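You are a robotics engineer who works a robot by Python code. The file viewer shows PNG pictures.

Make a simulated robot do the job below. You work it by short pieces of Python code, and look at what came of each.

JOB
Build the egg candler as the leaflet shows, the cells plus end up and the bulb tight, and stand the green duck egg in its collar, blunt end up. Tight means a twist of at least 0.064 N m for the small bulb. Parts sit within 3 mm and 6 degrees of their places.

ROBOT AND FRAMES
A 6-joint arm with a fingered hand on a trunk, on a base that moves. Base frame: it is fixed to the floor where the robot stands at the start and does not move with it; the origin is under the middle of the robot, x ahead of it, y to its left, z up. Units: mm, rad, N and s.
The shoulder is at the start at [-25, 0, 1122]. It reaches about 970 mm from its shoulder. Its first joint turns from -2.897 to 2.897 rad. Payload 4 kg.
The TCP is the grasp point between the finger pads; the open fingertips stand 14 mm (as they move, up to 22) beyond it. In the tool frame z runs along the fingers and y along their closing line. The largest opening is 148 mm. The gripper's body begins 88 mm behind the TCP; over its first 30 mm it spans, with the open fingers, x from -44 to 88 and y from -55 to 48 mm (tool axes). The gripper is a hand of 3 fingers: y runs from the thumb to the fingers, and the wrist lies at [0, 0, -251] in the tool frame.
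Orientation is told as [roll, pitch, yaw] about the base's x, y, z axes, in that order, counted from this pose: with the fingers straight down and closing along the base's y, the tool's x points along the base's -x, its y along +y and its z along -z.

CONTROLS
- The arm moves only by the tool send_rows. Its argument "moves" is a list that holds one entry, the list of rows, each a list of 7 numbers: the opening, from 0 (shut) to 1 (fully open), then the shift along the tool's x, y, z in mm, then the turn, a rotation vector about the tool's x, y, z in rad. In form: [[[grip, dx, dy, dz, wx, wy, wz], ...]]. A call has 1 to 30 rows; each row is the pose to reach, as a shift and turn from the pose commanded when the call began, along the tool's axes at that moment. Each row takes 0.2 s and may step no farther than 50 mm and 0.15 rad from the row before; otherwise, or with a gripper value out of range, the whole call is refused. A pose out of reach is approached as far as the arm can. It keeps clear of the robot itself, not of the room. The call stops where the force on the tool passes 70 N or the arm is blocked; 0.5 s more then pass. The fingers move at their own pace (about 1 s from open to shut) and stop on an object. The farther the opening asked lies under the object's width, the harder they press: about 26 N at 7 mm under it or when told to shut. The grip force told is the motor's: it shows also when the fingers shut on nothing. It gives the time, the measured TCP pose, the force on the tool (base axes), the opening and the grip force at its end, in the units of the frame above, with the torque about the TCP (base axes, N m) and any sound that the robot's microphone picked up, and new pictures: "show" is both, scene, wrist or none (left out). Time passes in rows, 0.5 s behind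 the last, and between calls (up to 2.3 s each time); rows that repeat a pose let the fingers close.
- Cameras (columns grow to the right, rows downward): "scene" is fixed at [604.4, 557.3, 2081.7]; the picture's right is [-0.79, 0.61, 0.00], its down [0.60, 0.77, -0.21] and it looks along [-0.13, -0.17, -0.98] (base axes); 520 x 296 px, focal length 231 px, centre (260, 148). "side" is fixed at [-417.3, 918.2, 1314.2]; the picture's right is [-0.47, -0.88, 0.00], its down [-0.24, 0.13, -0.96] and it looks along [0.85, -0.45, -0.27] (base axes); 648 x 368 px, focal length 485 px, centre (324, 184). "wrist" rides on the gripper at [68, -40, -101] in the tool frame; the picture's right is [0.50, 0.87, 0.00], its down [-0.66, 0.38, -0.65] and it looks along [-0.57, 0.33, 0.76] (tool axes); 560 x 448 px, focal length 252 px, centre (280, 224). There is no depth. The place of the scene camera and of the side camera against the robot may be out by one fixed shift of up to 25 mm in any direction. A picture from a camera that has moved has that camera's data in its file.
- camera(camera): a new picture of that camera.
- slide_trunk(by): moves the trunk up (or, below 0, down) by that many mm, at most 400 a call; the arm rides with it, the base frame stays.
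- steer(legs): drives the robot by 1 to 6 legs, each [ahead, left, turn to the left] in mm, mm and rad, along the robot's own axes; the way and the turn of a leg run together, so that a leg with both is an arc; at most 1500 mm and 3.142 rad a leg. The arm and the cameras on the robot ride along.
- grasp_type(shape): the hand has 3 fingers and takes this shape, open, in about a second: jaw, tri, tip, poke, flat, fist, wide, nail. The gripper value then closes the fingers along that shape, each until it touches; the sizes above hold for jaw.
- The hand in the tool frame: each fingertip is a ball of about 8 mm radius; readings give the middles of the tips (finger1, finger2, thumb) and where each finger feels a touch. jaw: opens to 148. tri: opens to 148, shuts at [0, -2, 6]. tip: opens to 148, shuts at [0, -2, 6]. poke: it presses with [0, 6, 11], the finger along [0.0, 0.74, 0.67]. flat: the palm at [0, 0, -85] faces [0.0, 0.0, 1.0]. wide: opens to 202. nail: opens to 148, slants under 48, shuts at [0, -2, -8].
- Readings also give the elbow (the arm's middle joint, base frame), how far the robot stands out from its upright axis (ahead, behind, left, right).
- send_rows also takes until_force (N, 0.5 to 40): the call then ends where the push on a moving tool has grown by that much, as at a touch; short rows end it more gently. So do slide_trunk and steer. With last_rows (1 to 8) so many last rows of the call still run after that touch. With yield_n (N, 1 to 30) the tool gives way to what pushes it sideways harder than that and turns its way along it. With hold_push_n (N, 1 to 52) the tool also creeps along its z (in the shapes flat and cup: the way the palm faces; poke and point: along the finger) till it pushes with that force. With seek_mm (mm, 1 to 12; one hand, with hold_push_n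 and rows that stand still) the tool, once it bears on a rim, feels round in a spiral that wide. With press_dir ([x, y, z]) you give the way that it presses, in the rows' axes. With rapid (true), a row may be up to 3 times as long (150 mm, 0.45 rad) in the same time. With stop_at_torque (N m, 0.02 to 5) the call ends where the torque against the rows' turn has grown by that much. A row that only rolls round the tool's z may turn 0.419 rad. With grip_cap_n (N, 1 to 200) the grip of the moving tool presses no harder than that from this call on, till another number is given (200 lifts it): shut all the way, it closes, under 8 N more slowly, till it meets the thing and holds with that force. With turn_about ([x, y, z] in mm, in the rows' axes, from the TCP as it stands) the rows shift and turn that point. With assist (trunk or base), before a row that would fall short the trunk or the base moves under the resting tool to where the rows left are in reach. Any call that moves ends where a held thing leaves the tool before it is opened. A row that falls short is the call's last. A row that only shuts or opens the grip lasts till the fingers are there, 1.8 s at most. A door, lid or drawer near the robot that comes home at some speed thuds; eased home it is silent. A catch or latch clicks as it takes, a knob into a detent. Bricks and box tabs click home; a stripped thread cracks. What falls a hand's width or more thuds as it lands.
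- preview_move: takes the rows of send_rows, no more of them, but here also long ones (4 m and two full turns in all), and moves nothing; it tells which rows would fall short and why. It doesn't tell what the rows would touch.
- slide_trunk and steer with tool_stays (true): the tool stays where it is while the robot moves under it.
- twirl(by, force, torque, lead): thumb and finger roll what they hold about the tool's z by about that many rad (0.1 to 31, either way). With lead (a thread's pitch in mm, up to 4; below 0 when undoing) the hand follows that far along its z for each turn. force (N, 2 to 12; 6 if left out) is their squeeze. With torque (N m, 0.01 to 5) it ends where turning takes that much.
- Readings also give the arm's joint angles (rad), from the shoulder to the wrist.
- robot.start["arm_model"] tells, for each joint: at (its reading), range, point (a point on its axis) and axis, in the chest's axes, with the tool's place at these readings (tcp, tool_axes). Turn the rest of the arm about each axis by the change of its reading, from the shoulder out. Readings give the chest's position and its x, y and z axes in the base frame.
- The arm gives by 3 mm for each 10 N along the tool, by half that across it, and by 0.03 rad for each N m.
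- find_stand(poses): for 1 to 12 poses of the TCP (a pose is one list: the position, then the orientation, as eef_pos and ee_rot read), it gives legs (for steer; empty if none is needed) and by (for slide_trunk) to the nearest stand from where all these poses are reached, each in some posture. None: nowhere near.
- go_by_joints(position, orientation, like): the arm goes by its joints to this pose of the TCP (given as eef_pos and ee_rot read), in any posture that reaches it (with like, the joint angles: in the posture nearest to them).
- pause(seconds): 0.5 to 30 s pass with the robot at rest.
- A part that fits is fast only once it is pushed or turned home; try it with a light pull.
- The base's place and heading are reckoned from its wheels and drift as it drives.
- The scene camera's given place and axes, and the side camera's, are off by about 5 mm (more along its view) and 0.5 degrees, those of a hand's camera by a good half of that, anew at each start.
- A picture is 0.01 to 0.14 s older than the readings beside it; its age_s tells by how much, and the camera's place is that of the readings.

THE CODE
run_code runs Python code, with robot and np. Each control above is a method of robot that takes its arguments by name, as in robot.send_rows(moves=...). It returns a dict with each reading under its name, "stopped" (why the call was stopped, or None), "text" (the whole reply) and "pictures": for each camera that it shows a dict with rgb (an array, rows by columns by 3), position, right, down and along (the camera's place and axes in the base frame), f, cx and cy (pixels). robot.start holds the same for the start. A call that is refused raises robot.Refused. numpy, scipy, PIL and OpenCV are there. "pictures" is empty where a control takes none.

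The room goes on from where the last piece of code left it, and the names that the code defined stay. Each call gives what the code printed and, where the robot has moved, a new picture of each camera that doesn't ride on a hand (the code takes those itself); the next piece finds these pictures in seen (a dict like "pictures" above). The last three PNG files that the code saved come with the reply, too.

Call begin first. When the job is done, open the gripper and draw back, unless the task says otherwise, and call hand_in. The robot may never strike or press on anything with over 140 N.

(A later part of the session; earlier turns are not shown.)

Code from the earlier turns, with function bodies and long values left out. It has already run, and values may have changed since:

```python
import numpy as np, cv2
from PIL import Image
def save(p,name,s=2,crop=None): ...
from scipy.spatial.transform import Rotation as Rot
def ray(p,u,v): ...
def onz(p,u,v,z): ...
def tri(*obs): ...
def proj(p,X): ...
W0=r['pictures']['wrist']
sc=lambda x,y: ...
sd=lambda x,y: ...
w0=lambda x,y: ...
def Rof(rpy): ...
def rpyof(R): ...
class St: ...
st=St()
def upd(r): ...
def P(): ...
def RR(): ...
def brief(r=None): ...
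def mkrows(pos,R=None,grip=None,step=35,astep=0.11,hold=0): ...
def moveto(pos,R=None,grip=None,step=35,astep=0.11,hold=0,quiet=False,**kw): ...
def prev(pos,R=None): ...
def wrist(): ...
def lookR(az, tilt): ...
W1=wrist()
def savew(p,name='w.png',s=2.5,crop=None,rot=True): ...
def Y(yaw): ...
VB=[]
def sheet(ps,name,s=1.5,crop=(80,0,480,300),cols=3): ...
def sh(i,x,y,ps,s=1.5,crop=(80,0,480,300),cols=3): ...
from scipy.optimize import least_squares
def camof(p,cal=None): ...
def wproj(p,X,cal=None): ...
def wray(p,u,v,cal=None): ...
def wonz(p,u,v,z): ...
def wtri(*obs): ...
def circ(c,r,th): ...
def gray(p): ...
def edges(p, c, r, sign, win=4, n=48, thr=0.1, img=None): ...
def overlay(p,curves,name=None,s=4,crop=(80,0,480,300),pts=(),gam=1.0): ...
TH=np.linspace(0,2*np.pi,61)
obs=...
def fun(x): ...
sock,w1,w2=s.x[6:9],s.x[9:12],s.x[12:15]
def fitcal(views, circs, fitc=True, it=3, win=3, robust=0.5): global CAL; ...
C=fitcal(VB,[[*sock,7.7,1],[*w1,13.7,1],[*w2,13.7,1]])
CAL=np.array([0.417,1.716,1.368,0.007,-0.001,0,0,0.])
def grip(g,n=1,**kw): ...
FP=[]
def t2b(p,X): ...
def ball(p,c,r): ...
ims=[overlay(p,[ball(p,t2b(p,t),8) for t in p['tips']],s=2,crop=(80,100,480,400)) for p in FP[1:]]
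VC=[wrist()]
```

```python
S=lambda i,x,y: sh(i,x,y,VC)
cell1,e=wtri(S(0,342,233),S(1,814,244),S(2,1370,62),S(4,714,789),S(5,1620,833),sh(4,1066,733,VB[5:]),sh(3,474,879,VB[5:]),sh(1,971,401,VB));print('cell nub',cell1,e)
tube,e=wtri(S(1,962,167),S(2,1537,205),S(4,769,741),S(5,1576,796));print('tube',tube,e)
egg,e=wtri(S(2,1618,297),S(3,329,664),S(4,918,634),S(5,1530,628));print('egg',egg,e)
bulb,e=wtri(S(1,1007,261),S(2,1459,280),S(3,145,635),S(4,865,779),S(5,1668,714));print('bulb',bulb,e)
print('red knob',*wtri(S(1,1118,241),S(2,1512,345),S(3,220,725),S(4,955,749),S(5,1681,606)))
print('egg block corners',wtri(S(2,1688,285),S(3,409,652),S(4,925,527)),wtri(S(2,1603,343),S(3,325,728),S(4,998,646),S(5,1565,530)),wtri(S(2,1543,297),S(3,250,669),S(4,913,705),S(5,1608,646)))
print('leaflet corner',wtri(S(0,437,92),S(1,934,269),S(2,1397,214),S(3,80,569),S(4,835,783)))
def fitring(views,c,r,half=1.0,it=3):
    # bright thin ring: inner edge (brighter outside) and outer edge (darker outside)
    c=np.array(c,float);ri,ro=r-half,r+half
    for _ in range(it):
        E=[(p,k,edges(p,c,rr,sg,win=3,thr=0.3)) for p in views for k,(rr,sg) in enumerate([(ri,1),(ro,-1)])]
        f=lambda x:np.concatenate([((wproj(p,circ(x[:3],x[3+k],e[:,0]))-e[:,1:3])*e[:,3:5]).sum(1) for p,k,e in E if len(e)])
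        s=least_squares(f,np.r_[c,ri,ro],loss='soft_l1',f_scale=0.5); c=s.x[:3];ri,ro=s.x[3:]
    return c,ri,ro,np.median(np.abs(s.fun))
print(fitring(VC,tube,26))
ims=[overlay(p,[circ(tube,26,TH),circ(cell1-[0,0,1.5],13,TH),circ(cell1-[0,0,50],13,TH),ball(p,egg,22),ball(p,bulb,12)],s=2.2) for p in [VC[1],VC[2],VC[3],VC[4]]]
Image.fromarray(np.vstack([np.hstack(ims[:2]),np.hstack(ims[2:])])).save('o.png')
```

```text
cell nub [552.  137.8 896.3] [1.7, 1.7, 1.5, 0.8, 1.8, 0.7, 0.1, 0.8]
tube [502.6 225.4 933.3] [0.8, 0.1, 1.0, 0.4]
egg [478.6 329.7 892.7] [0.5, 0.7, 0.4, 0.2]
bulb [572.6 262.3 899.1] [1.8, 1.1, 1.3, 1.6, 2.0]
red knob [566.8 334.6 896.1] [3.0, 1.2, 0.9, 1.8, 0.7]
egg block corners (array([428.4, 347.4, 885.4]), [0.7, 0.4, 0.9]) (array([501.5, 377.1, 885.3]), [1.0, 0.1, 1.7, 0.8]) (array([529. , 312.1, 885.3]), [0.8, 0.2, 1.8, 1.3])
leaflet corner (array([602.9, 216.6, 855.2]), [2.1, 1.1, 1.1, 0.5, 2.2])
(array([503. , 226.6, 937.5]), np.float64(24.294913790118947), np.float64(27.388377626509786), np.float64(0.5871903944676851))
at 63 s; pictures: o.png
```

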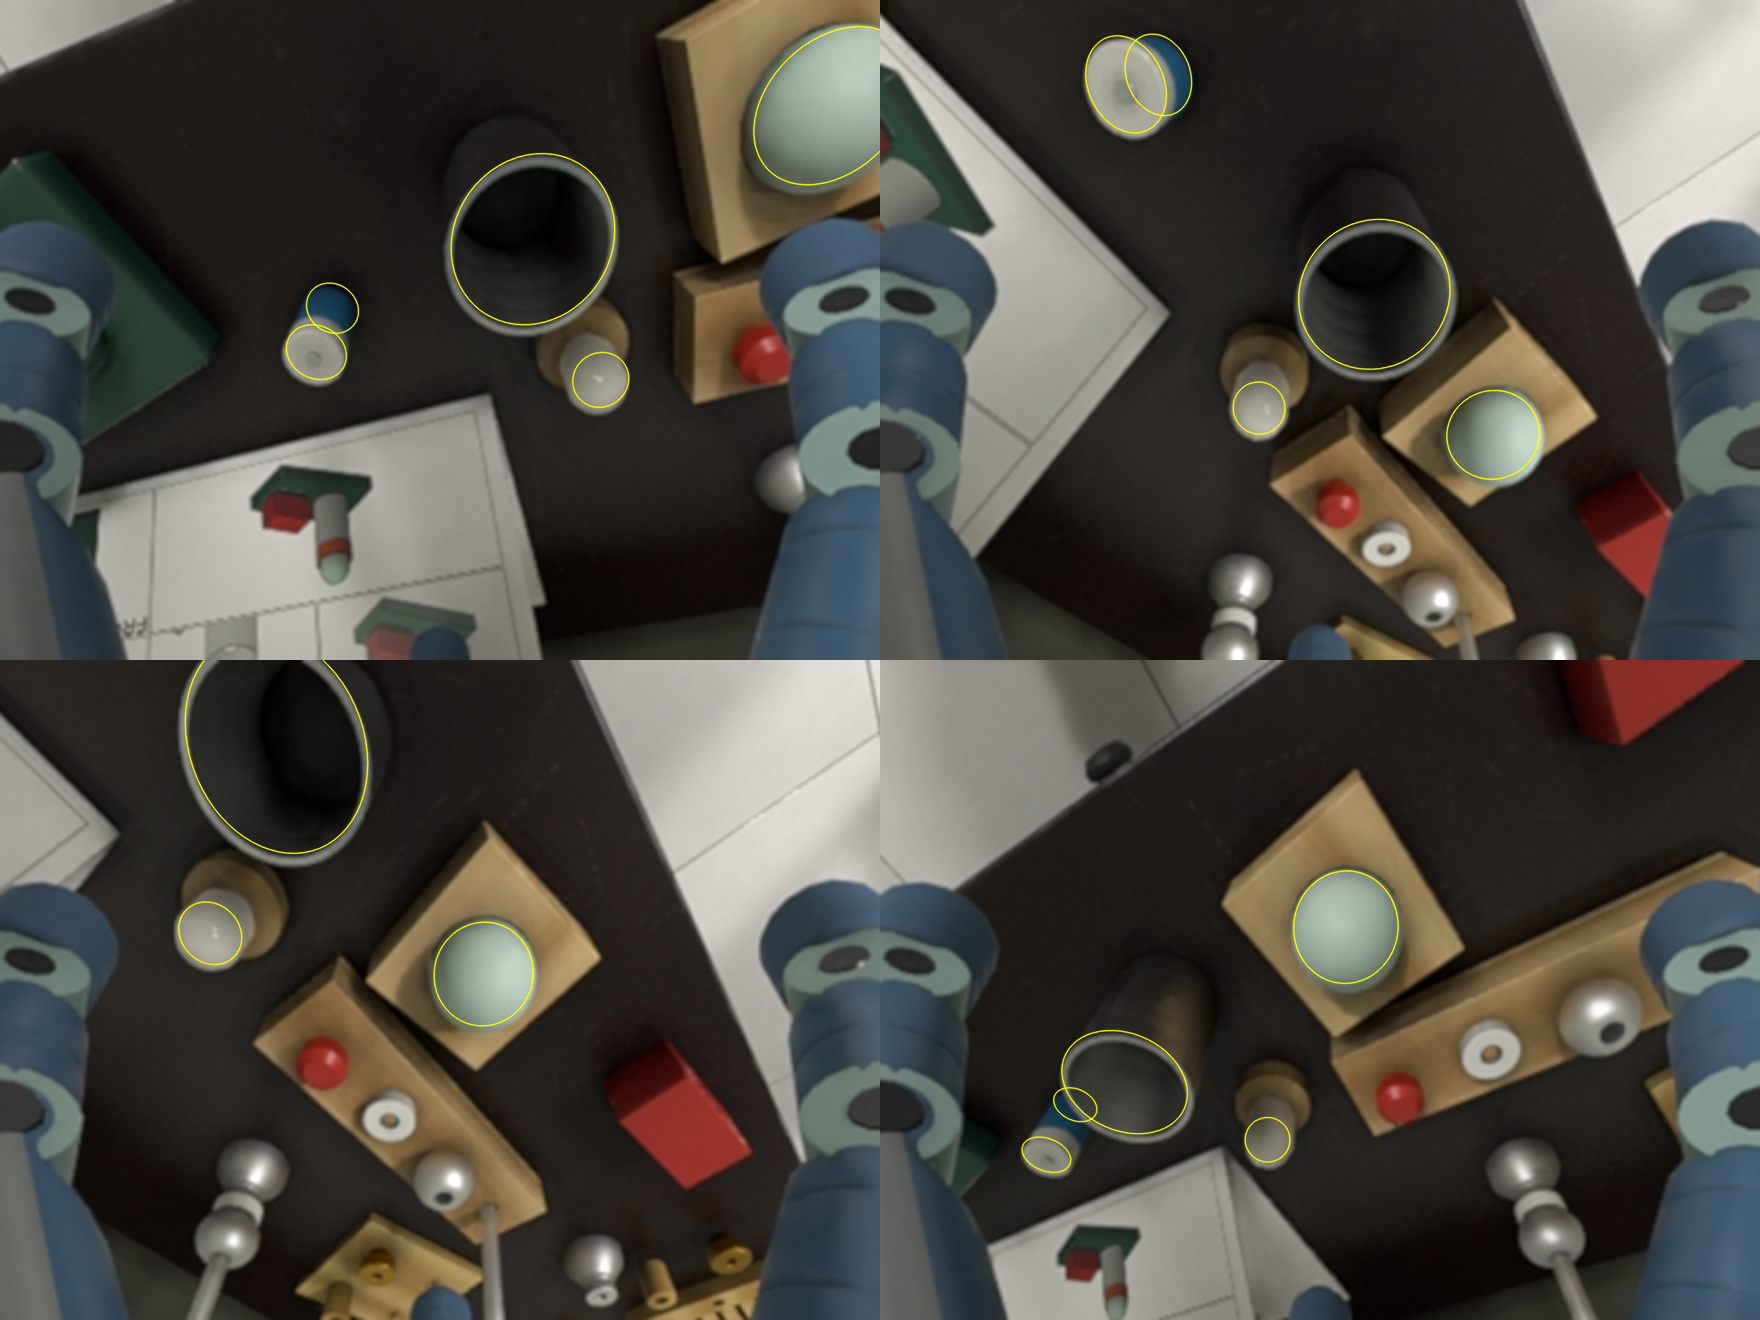

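```python
def fine(pos,R,tol=0.6,atol=0.006,n=4,verbose=False,**kw):
    pos=np.array(pos,float)
    for i in range(n):
        r=moveto(pos,R,hold=2,quiet=True,**kw)
        e=P()-pos; a=Rot.from_matrix(RR()@R.T).as_rotvec()
        if verbose: print('  err',e,a*1000)
        if r['stopped'] or (np.linalg.norm(e)<tol and np.linalg.norm(a)<atol): break
    return r
yawC=-1.59
moveto([520,170,1030],Y(yawC),grip=0.4,quiet=True)
fine([552,138,960],Y(yawC),verbose=True); A=wrist()
fine([552,138,925],Y(yawC),verbose=True); B=wrist(); brief()
ims=[overlay(p,[circ(cell1-[0,0,0],13,TH),circ(cell1-[0,0,48],13,TH)],s=4,crop=(170,80,390,300)) for p in [A,B]]
Image.fromarray(np.hstack(ims)).save('o.png')
```

```text
err [-1.3  2.  -3. ] [-7.9  6.2 -1. ]
  err [-1.3  0.5  0.7] [0. 0. 0.]
  err [ 0.8 -0.7  0.6] [0. 0. 0.]
  err [0.9 0.5 0.2] [0. 0. 0.]
  err [-0.4  0.  -0.1] [0. 0. 0.]
t 68.8 pos [551.6, 138.0, 924.9] rot [0.0, 0.0, -1.59] F [0.5, 0.0, -0.5] M [-0.02, 0.0, -0.03] w 58.2 gf 0.1 stopped None
   | mean force: [0.14, 0.09, -0.6]
   | joints allow a turn about the tool's z of: [2.618, -3.142]
at 69 s; pictures: scene, side, o.png
```

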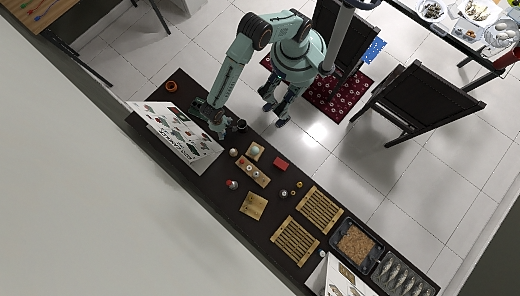

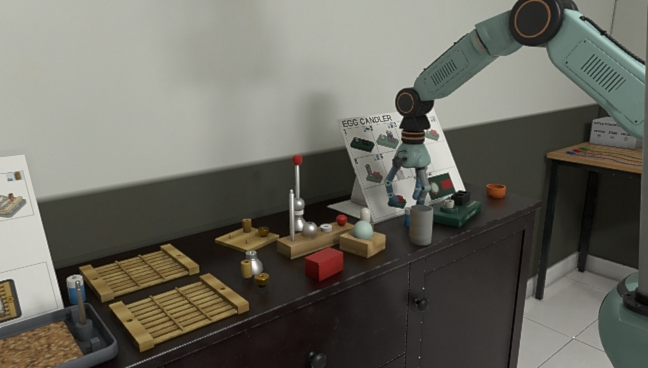

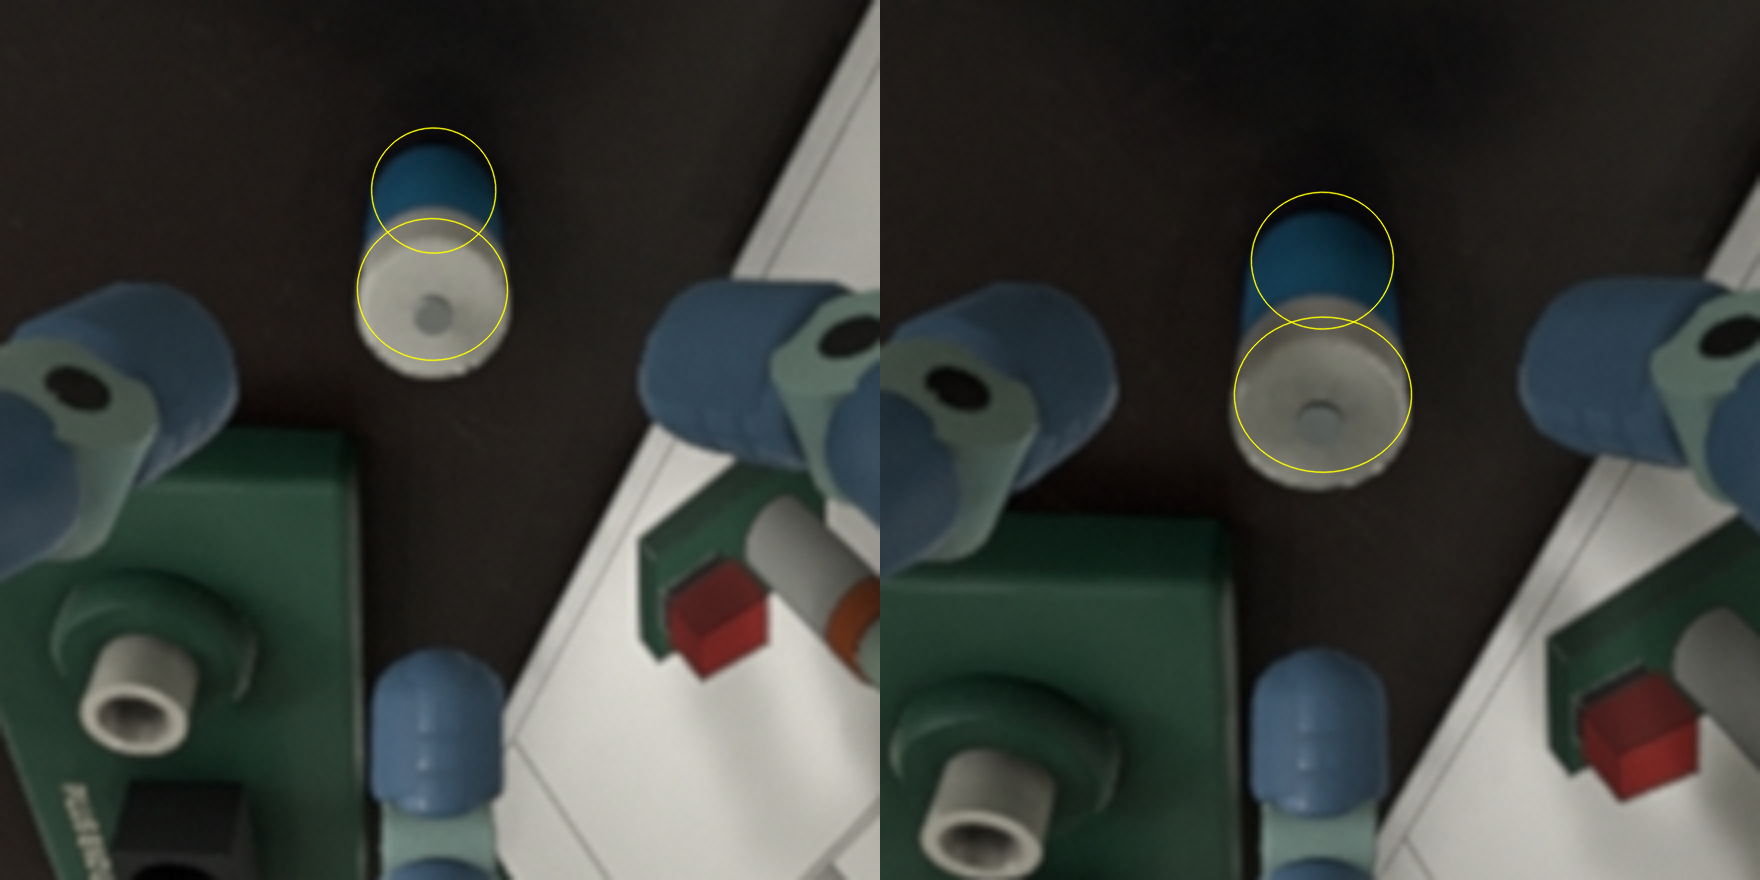

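```python
save(seen['side'],'side.png',5,(260,90,540,300))
save(seen['scene'],'scene.png',6,(120,60,340,260))
save(np.hstack([A['rgb'],B['rgb']]),'w.png',1.5)
print(st.r['text'])
```

```text
time_s: 68.8
eef_pos: [551.6, 138.0, 924.9]
ee_rot: [0.0, 0.0, -1.59]
wrist_force: [0.5, 0.0, -0.5]
mean force: [0.14, 0.09, -0.6]
moment: [-0.02, 0.0, -0.03]
width: 58.2
gripper_force: 0.1
shape: jaw
fingertips: [[32.1, 18.6, 6.2], [-33.0, 18.6, 5.8], [-0.1, -38.2, 6.1]]
joint angles: [-0.237, 0.668, 0.0, 1.422, -0.04, 0.92, 0.281]
elbow: [262.2, 65.0, 1354.0]
joints allow a turn about the tool's z of: [2.618, -3.142]
trunk travel left (down, up): [-272.0, 45.0]
robot x, y, heading: [-0.3, -1.2, -0.0]
stands out: [605.0, 280.0, 340.0, 260.0]
chest position: [-55.5, 0.5, 1126.6]
chest axes: [[0.9908, 0.0, -0.1354], [0.0, 1.0, 0.0], [0.1354, 0.0, 0.9908]]
at 69 s; pictures: side.png, scene.png, w.png
```

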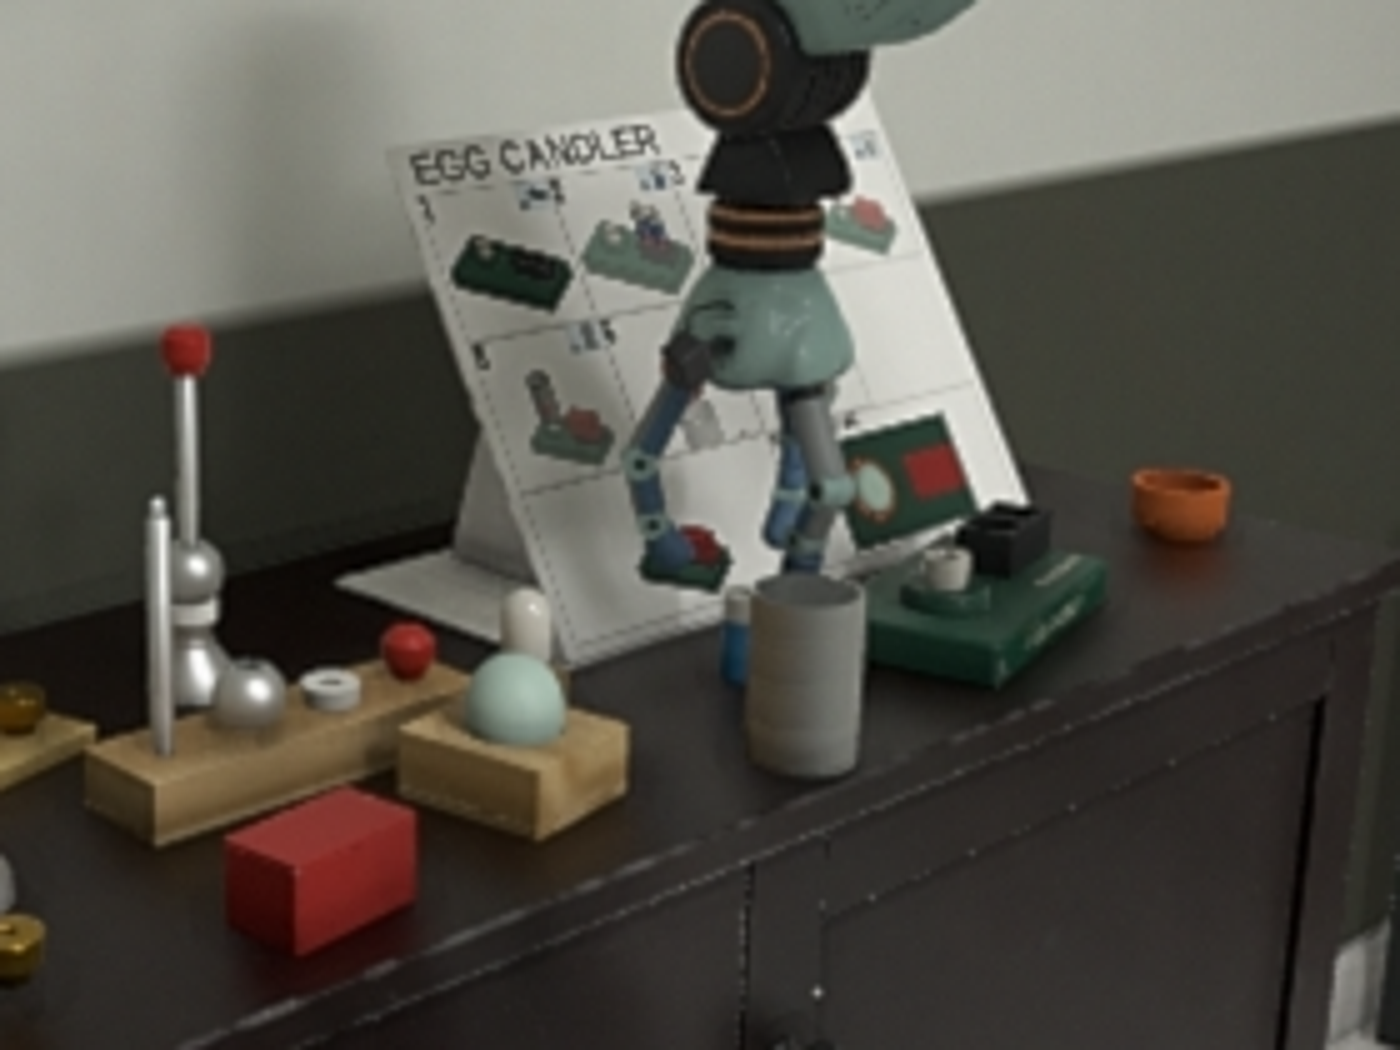

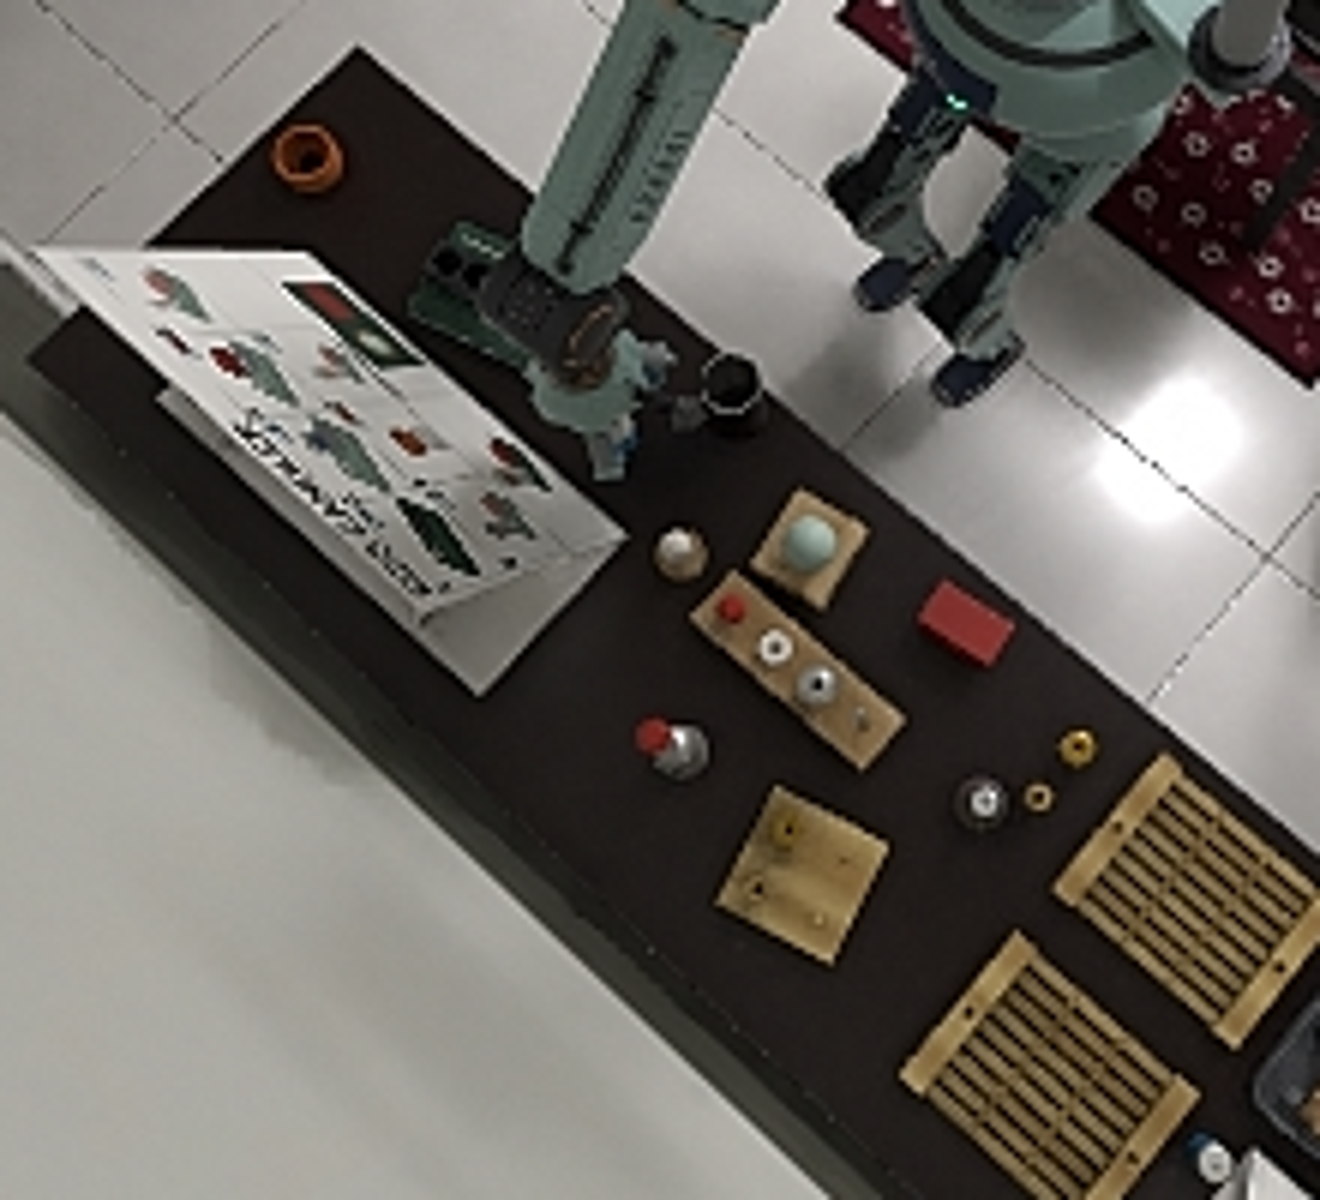

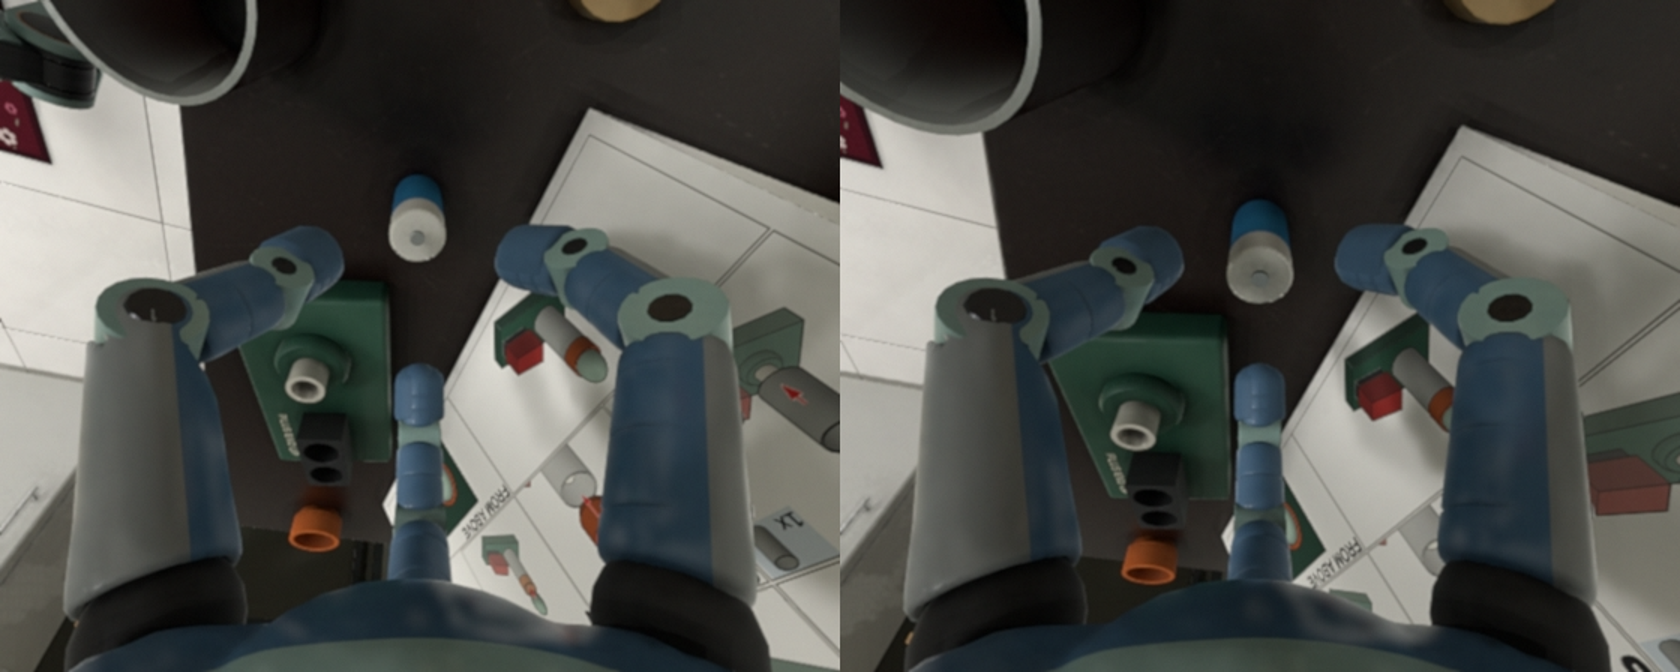

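```python
for u,v in [(183,102),(248,30),(100,72)]: print(wonz(A,u/1.5,v/1.5,937.5))
t0=np.array([455,180,937.5])
pts=np.array([wonz(A,u/1.5,v/1.5,937.5) for u,v in [(183,101),(249,30),(100,72),(228,80),(45,5)]])
s=least_squares(lambda x:np.hypot(pts[:,0]-x[0],pts[:,1]-x[1])-26,t0[:2]);print(s.x,s.fun)
tube=np.r_[s.x,937.5]
print('edge',wonz(A,180/1.5,110/1.5,853),wonz(A,196/1.5,270/1.5,853))
a=lambda x,y:(A,170+x/4,80+y/4); b=lambda x,y:(B,170+(x-880)/4,80+y/4)
for z in (900,902,904): print(wonz(*a(433,314),z),wonz(*b(1320,424),z))
print(*wtri(a(433,314),b(1320,424),S(0,342,233),S(1,814,244),S(2,1370,62),S(4,714,789),S(5,1620,833),sh(4,1066,733,VB[5:]),sh(3,474,879,VB[5:]),sh(1,971,401,VB)))
print('socket',wproj(A,sock),wproj(B,sock),(170+137/4,80+717/4),(170+(983-880)/4,80+840/4))
```

```text
[467.1 156.4 937.5]
[479.6 181.3 937.5]
[446.6 153.1 937.5]
[453.9 178.8] [-0.2  0.1  0.7 -0.2 -0.6]
edge [432.6 118.8 853. ] [452.1  29.4 853. ]
[553.1 136.  900. ] [552.5 135.9 900. ]
[552.6 136.8 902. ] [551.9 137.  902. ]
[552.2 137.7 904. ] [551.3 138.1 904. ]
[552.1 137.1 896.9] [2.6, 2.7, 0.8, 0.9, 2.4, 1.6, 2.7, 0.8, 0.5, 0.6]
socket [200.2 261.6] [192.  294.4] (204.25, 259.25) (195.75, 290.0)
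at 69 s; pictures: none, as the robot has not moved
```

```python
OB={}
def add(n,*o): OB.setdefault(n,[]).extend(o)
for k,p,u,v in obs: add(['sock','w1','w2'][k],(p,u,v))
add('sock',a(137,717),b(983,840),S(0,303,366))
add('w1',S(0,336,415),(A,321/1.5,451/1.5),(B,(1154-840)/1.5,493/1.5))
add('w2',S(0,340,433),(A,326/1.5,474/1.5),(B,(1160-840)/1.5,518/1.5))
add('nub',a(433,314),b(1320,424),S(0,342,233),S(1,814,244),S(2,1370,62),S(4,714,789),S(5,1620,833),sh(4,1066,733,VB[5:]),sh(3,474,879,VB[5:]),sh(1,971,401,VB))
add('leaf',S(0,437,92),S(1,934,269),S(2,1397,214),S(3,80,569),S(4,835,783),(A,590/1.5,108/1.5),(B,(1463-840)/1.5,125/1.5),sh(4,1073,778,VB[5:]),(W1,560-207/2.5,448-1094/2.5),(W0,743/2,518/2))
add('leafR',sh(0,74,366,VB),sh(2,1543,432,VB),sh(1,1087,437,VB[5:]),sh(5,1617,808,VB[5:]),sh(4,677,663,VB[5:]),(W1,560-1233/2.5,448-1076/2.5),(W0,394/2,437/2))
add('b1',S(2,1688,285),S(3,409,652),S(4,925,527)); add('b2',S(2,1603,343),S(3,325,728),S(4,998,646),S(5,1565,530)); add('b3',S(2,1543,297),S(3,250,669),S(4,913,705),S(5,1608,646))
add('wash',S(2,1546,374),S(3,265,764),S(4,1016,718),S(5,1676,503))
def ba(free):
    names=list(OB);X0=np.concatenate([wtri(*OB[n])[0] for n in names])
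    sig=np.array([3,3,3,.008,.008,.008,.02,.1])*np.where(free,1,1e-4)
    def fun(x):
        return np.concatenate([wproj(p,x[8+3*k:11+3*k],x[:8]*sig)-[u,v] for k,n in enumerate(names) for p,u,v in OB[n]]+[x[:8]])
    s=least_squares(fun,np.r_[np.zeros(8),X0],loss='soft_l1')
    cal=s.x[:8]*sig; print('cal',cal*np.r_[1,1,1,1e3,1e3,1e3,1e3,1e3],'rms',np.sqrt(np.mean(s.fun[:-8]**2)))
    return cal,{n:s.x[8+3*k:11+3*k] for k,n in enumerate(names)}
c6,X6=ba([1]*6+[0,0]);print(X6)
c8,X8=ba([1]*8);print(X8)
for n in OB: print(n,[np.round(wproj(p,X8[n],c8)-[u,v],1).tolist() for p,u,v in OB[n]])
```

```text
cal [ 0.4 -2.1 -0.3 -3.2 -3.3  3.9 -0.  -0. ] rms 3.375908784233025
{'sock': array([537.6,  13.6, 900.6]), 'w1': array([570.8, -52.8, 899.2]), 'w2': array([585.2, -81.7, 899.9]), 'nub': array([551.6, 136.9, 896.2]), 'leaf': array([602. , 215.5, 854.8]), 'leafR': array([ 685.8, -195.2,  855.4]), 'b1': array([427.3, 348. , 881.9]), 'b2': array([501.7, 377.9, 882.9]), 'b3': array([529.2, 311.6, 882.8]), 'wash': array([556.7, 384.1, 889.5])}
cal [ 0.4 -2.2 -0.  -3.3 -3.4  3.9 -0.9 -0.4] rms 3.376045981658293
{'sock': array([537.6,  13.6, 900.5]), 'w1': array([570.8, -52.8, 899.1]), 'w2': array([585.1, -81.6, 899.8]), 'nub': array([551.6, 136.9, 896.2]), 'leaf': array([602. , 215.5, 854.8]), 'leafR': array([ 685.8, -195.3,  855.3]), 'b1': array([427.3, 348. , 881.9]), 'b2': array([501.7, 377.9, 882.8]), 'b3': array([529.2, 311.6, 882.7]), 'wash': array([556.7, 384.1, 889.4])}
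sock [[0.1, 2.0], [0.5, 0.2], [-1.8, -1.8], [1.2, -0.7], [2.1, -0.1], [-0.9, -0.3], [-0.4, 0.4], [-1.0, -0.9], [-0.6, 1.4], [-1.4, 0.7], [0.1, -1.4], [-1.1, -0.6], [-0.0, 0.5], [0.5, 0.5]]
w1 [[0.4, 1.0], [0.6, -0.3], [-2.2, -0.5], [1.8, 0.0], [1.9, 1.5], [-0.5, -1.1], [1.1, -0.5], [-0.7, -0.9], [0.4, 0.4], [-2.1, 0.6], [0.8, -0.2], [-3.5, -0.3], [0.1, -0.1], [-0.2, 1.9]]
w2 [[0.5, 0.7], [0.5, -0.2], [-1.0, -1.2], [1.7, 0.2], [1.8, 2.1], [-0.0, -0.4], [-1.3, -0.6], [0.3, 1.1], [-1.7, 1.3], [1.4, -0.3], [0.4, -0.1], [0.2, -0.4], [-0.1, -0.5]]
nub [[-0.9, -1.1], [-0.1, -1.1], [-0.1, 0.4], [0.6, 0.2], [-2.1, 0.1], [-0.1, 0.8], [0.9, 1.1], [0.0, 0.3], [-0.4, 0.1], [0.7, -0.8]]
leaf [[-0.1, -0.1], [0.2, 0.3], [-0.3, -0.3], [0.5, 0.2], [-1.6, -0.6], [-0.2, -0.4], [0.5, 0.6], [-1.1, 1.5], [0.3, -1.0], [-0.4, 0.9]]
leafR [[-0.3, 1.5], [-0.4, -1.6], [-0.7, -0.7], [-0.0, -0.6], [-40.9, -9.0], [0.6, 1.3], [0.9, 0.7]]
b1 [[0.2, -1.7], [1.0, 0.1], [0.6, 1.0]]
b2 [[-0.3, 0.2], [0.4, 0.4], [-0.6, -1.1], [0.7, 0.1]]
b3 [[-0.0, 0.0], [0.4, 0.1], [-1.7, 0.5], [-0.0, -0.7]]
wash [[-0.4, -0.3], [0.8, 0.2], [0.2, -0.1], [0.2, 0.2]]
at 69 s; pictures: none, as the robot has not moved
```

```python
del OB['leafR'][4]
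CAL,X=ba([1]*6+[0,0]);print(X)
sock,w1,w2,cell1=X['sock'],X['w1'],X['w2'],X['nub']
print(fitring(VC,[503,226,935],26))
print(wonz(*a(433,314),cell1[2]),wonz(*b(1320,424),cell1[2]))
ims=[overlay(p,[circ(cell1-[0,0,1.5],13,TH),circ(cell1-[0,0,50],13,TH),circ(sock,12,TH)],s=4,crop=(170,80,390,300)) for p in [A,B]]
Image.fromarray(np.hstack(ims)).save('o.png')
ims=[overlay(p,[ball(p,t2b(p,t),8) for t in p['tips']],s=2,crop=(80,100,480,400)) for p in FP[1:3]]
Image.fromarray(np.hstack(ims)).save('o2.png')
```

```text
cal [ 0.5 -1.6 -0.9 -3.4 -3.7  3.5 -0.   0. ] rms 0.9142259127391306
{'sock': array([537.6,  13.6, 901.4]), 'w1': array([570.8, -52.8, 900.1]), 'w2': array([585.2, -81.6, 900.8]), 'nub': array([551.6, 136.9, 897.1]), 'leaf': array([602. , 215.5, 855.6]), 'leafR': array([ 686.7, -197. ,  854.8]), 'b1': array([427.4, 348. , 882.8]), 'b2': array([501.7, 377.9, 883.8]), 'b3': array([529.1, 311.6, 883.7]), 'wash': array([556.7, 384. , 890.4])}
(array([502.8, 225.3, 935.3]), np.float64(24.602968941914032), np.float64(27.59695156330088), np.float64(0.4150153101765635))
[552.6 136.5 897.1] [552.  136.3 897.1]
at 69 s; pictures: o.png, o2.png
```

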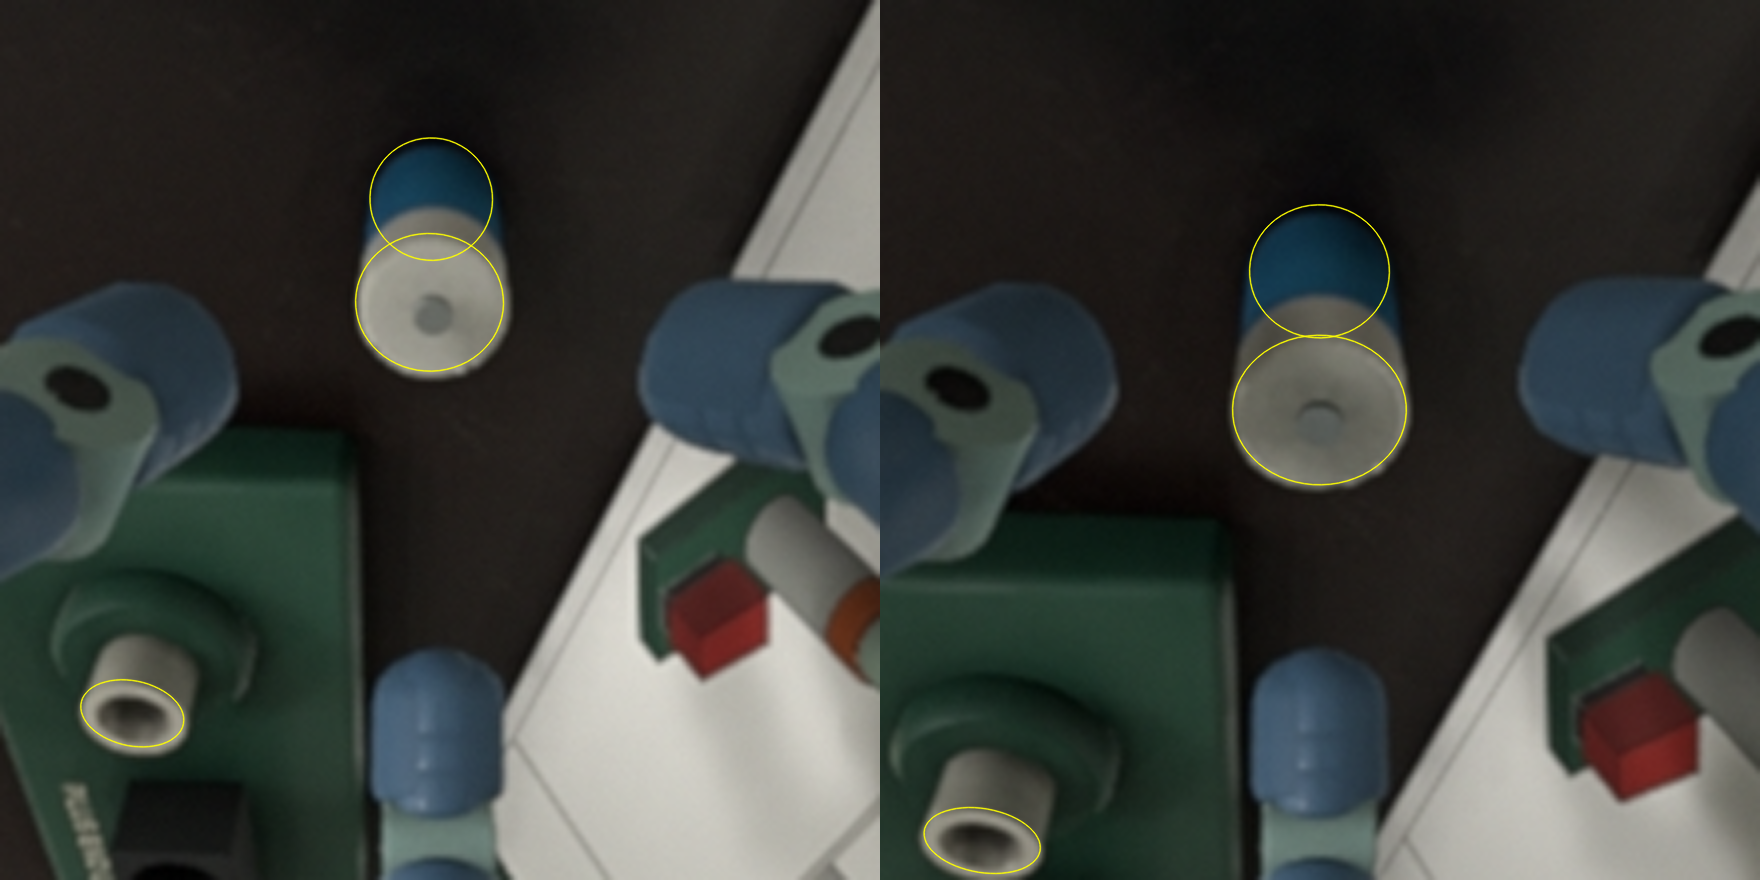

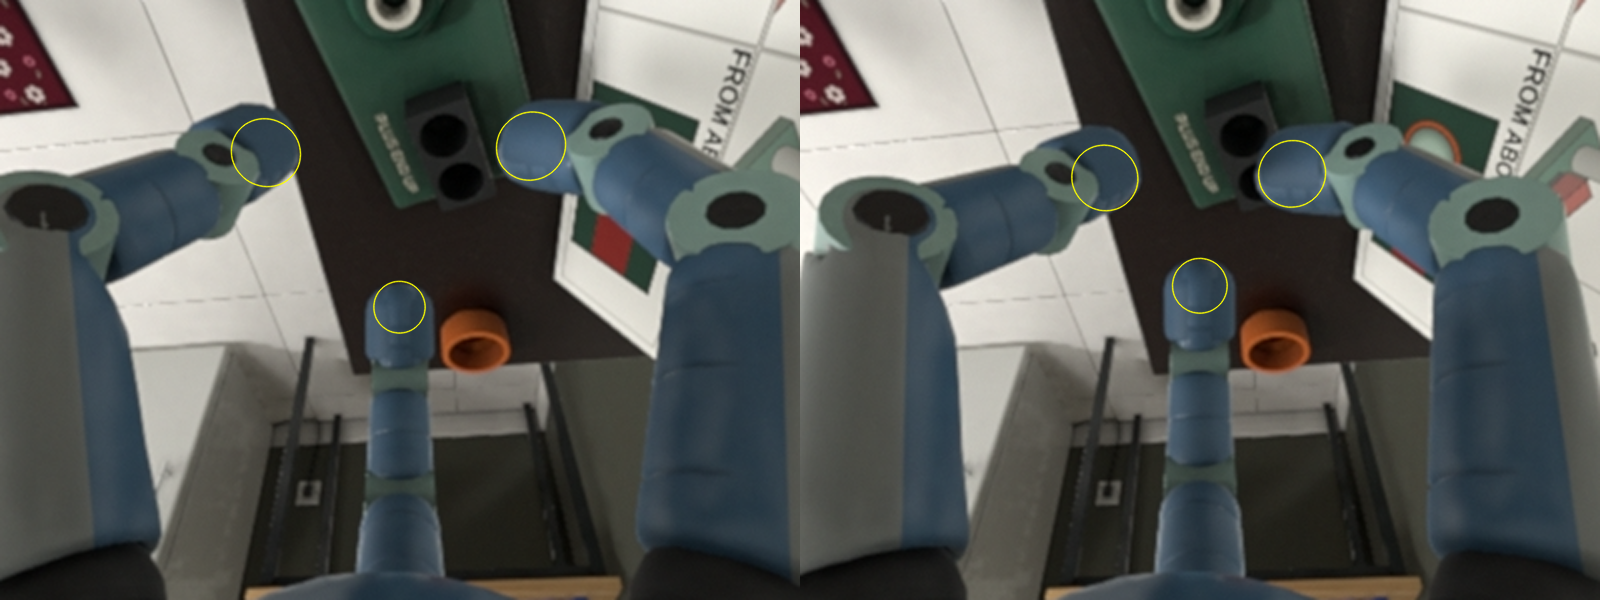

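```python
yawC=-1.15
fine([552.2,136.4,925],Y(yawC),grip=0.3)
fine([552.2,136.4,893.5],Y(yawC),step=12); brief()
A=wrist()
r=grip(0.0,grip_cap_n=7); brief(); print(r['fingertips'])
r=grip(0.0,n=3,grip_cap_n=22); brief(); print(r['fingertips'])
B=wrist()
ims=[overlay(p,[circ(np.array([552.2,136.4,896]),13,TH),circ(np.array([552.2,136.4,849]),13,TH)],s=4,crop=(170,100,390,320)) for p in [A,B]]
Image.fromarray(np.hstack(ims)).save('o.png')
```

```text
t 75.6 pos [552.7, 136.1, 893.5] rot [0.0, 0.0, -1.145] F [0.6, 0.6, 0.3] M [0.02, -0.01, -0.02] w 44.3 gf 0.1 stopped None
   | mean force: [-0.15, 0.13, -0.02]
   | joints allow a turn about the tool's z of: [3.142, -2.793]
t 76.9 pos [552.3, 136.4, 893.0] rot [0.0, 0.0, -1.145] F [0.4, 0.0, 0.3] M [0.01, 0.02, 0.01] w 22.4 gf 5.3 stopped None
   | mean force: [-0.08, 0.19, 0.07]
   | touch: [[10.0, 5.8, 6.2], [-12.1, 6.5, 6.3], [0.0, -13.3, 5.8]]
   | joints allow a turn about the tool's z of: [3.142, -2.793]
[[16.0, 10.1, 6.9], [-17.1, 9.8, 6.1], [0.5, -18.8, 5.8]]
t 77.7 pos [553.3, 137.4, 891.9] rot [0.0, 0.0, -1.145] F [0.1, -0.3, -0.3] M [-0.02, -0.01, -0.01] w 22.8 gf 15.2 stopped None
   | mean force: [-0.09, -0.11, -0.06]
   | touch: [[9.8, 7.4, 5.0], [-12.0, 6.9, 4.6], [-0.4, -12.9, 5.6]]
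   | joints allow a turn about the tool's z of: [3.142, -2.793]
[[14.4, 8.3, 5.5], [-16.1, 10.2, 5.5], [0.1, -18.1, 4.8]]
at 78 s; pictures: scene, side, o.png
```

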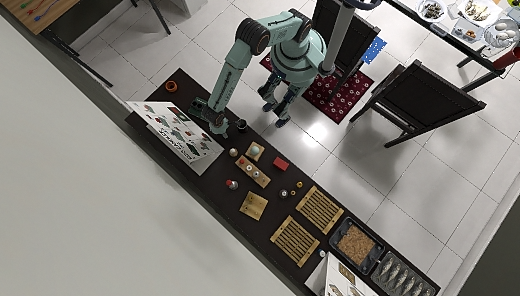

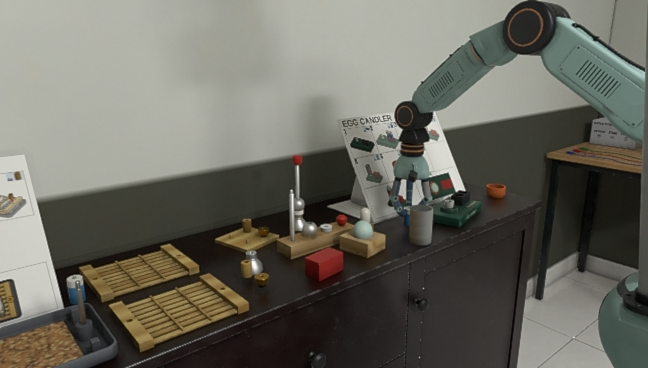

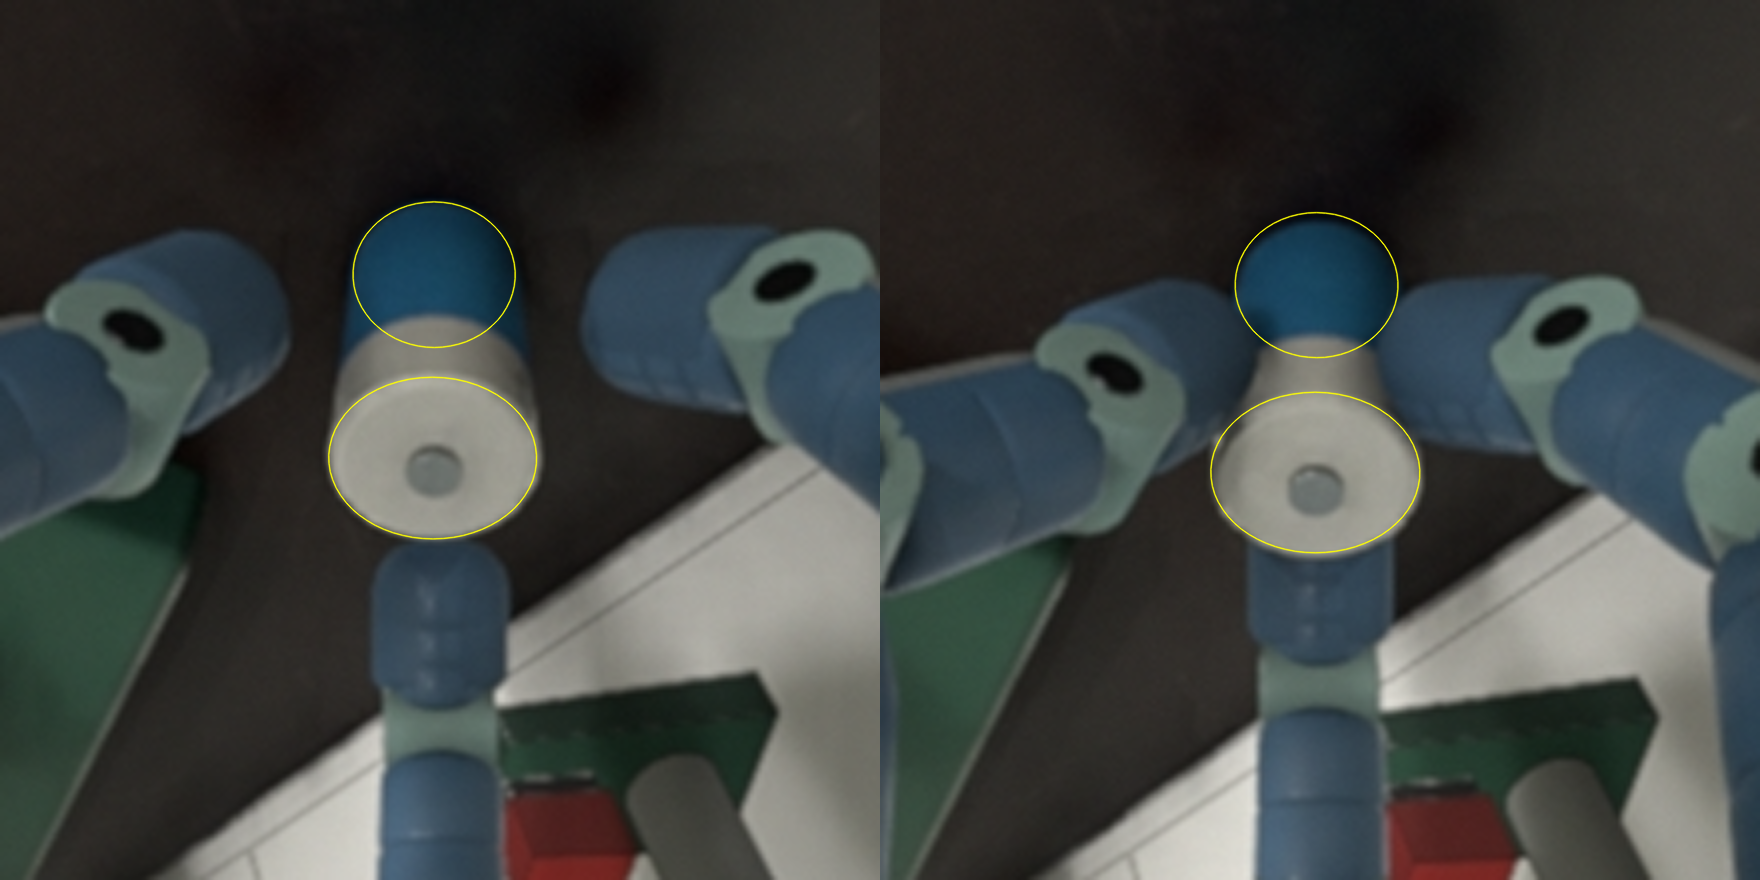

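```python
moveto(P()+[0,0,85],Y(yawC),step=20)
yawW=-1.59
moveto([585,-81.6,975],Y(yawW),quiet=True)
fine([585.2,-81.6,965],Y(yawW)); brief()
A=wrist()
def tcirc(p,c,r): return t2b(p,circ(c,r,TH))
print(A['R'].T@(A['position']-A['tcp']))
overlay(A,[tcirc(A,[-1,0.7,-4.5],13),tcirc(A,[-1,0.7,42.5],13),circ(w1,14,TH),circ(w2,14,TH),circ(sock,12,TH)],'o.png',s=5,crop=(150,40,410,280),gam=0.6)
```

```text
t 79.2 pos [551.7, 134.7, 979.1] rot [0.002, 0.0, -1.152] F [0.1, -0.2, -0.2] M [-0.02, 0.0, -0.01] w 22.4 gf 22.2 stopped None
   | touch: [[9.9, 5.9, 5.2], [-12.5, 7.2, 4.7], [0.4, -13.2, 5.4]]
   | joints allow a turn about the tool's z of: [3.142, -2.793]
t 83.9 pos [584.0, -82.9, 965.1] rot [-0.002, -0.001, -1.595] F [-0.2, 0.5, -0.8] M [0.0, 0.02, 0.01] w 22.4 gf 22.4 stopped None
   | mean force: [-0.12, -0.41, -0.78]
   | touch: [[11.2, 5.9, 5.5], [-12.3, 6.9, 5.4], [-0.8, -13.6, 4.9]]
   | joints allow a turn about the tool's z of: [3.142, -2.793]
[  67.9  -38.2 -101.1]
at 84 s; pictures: scene, side, o.png
```

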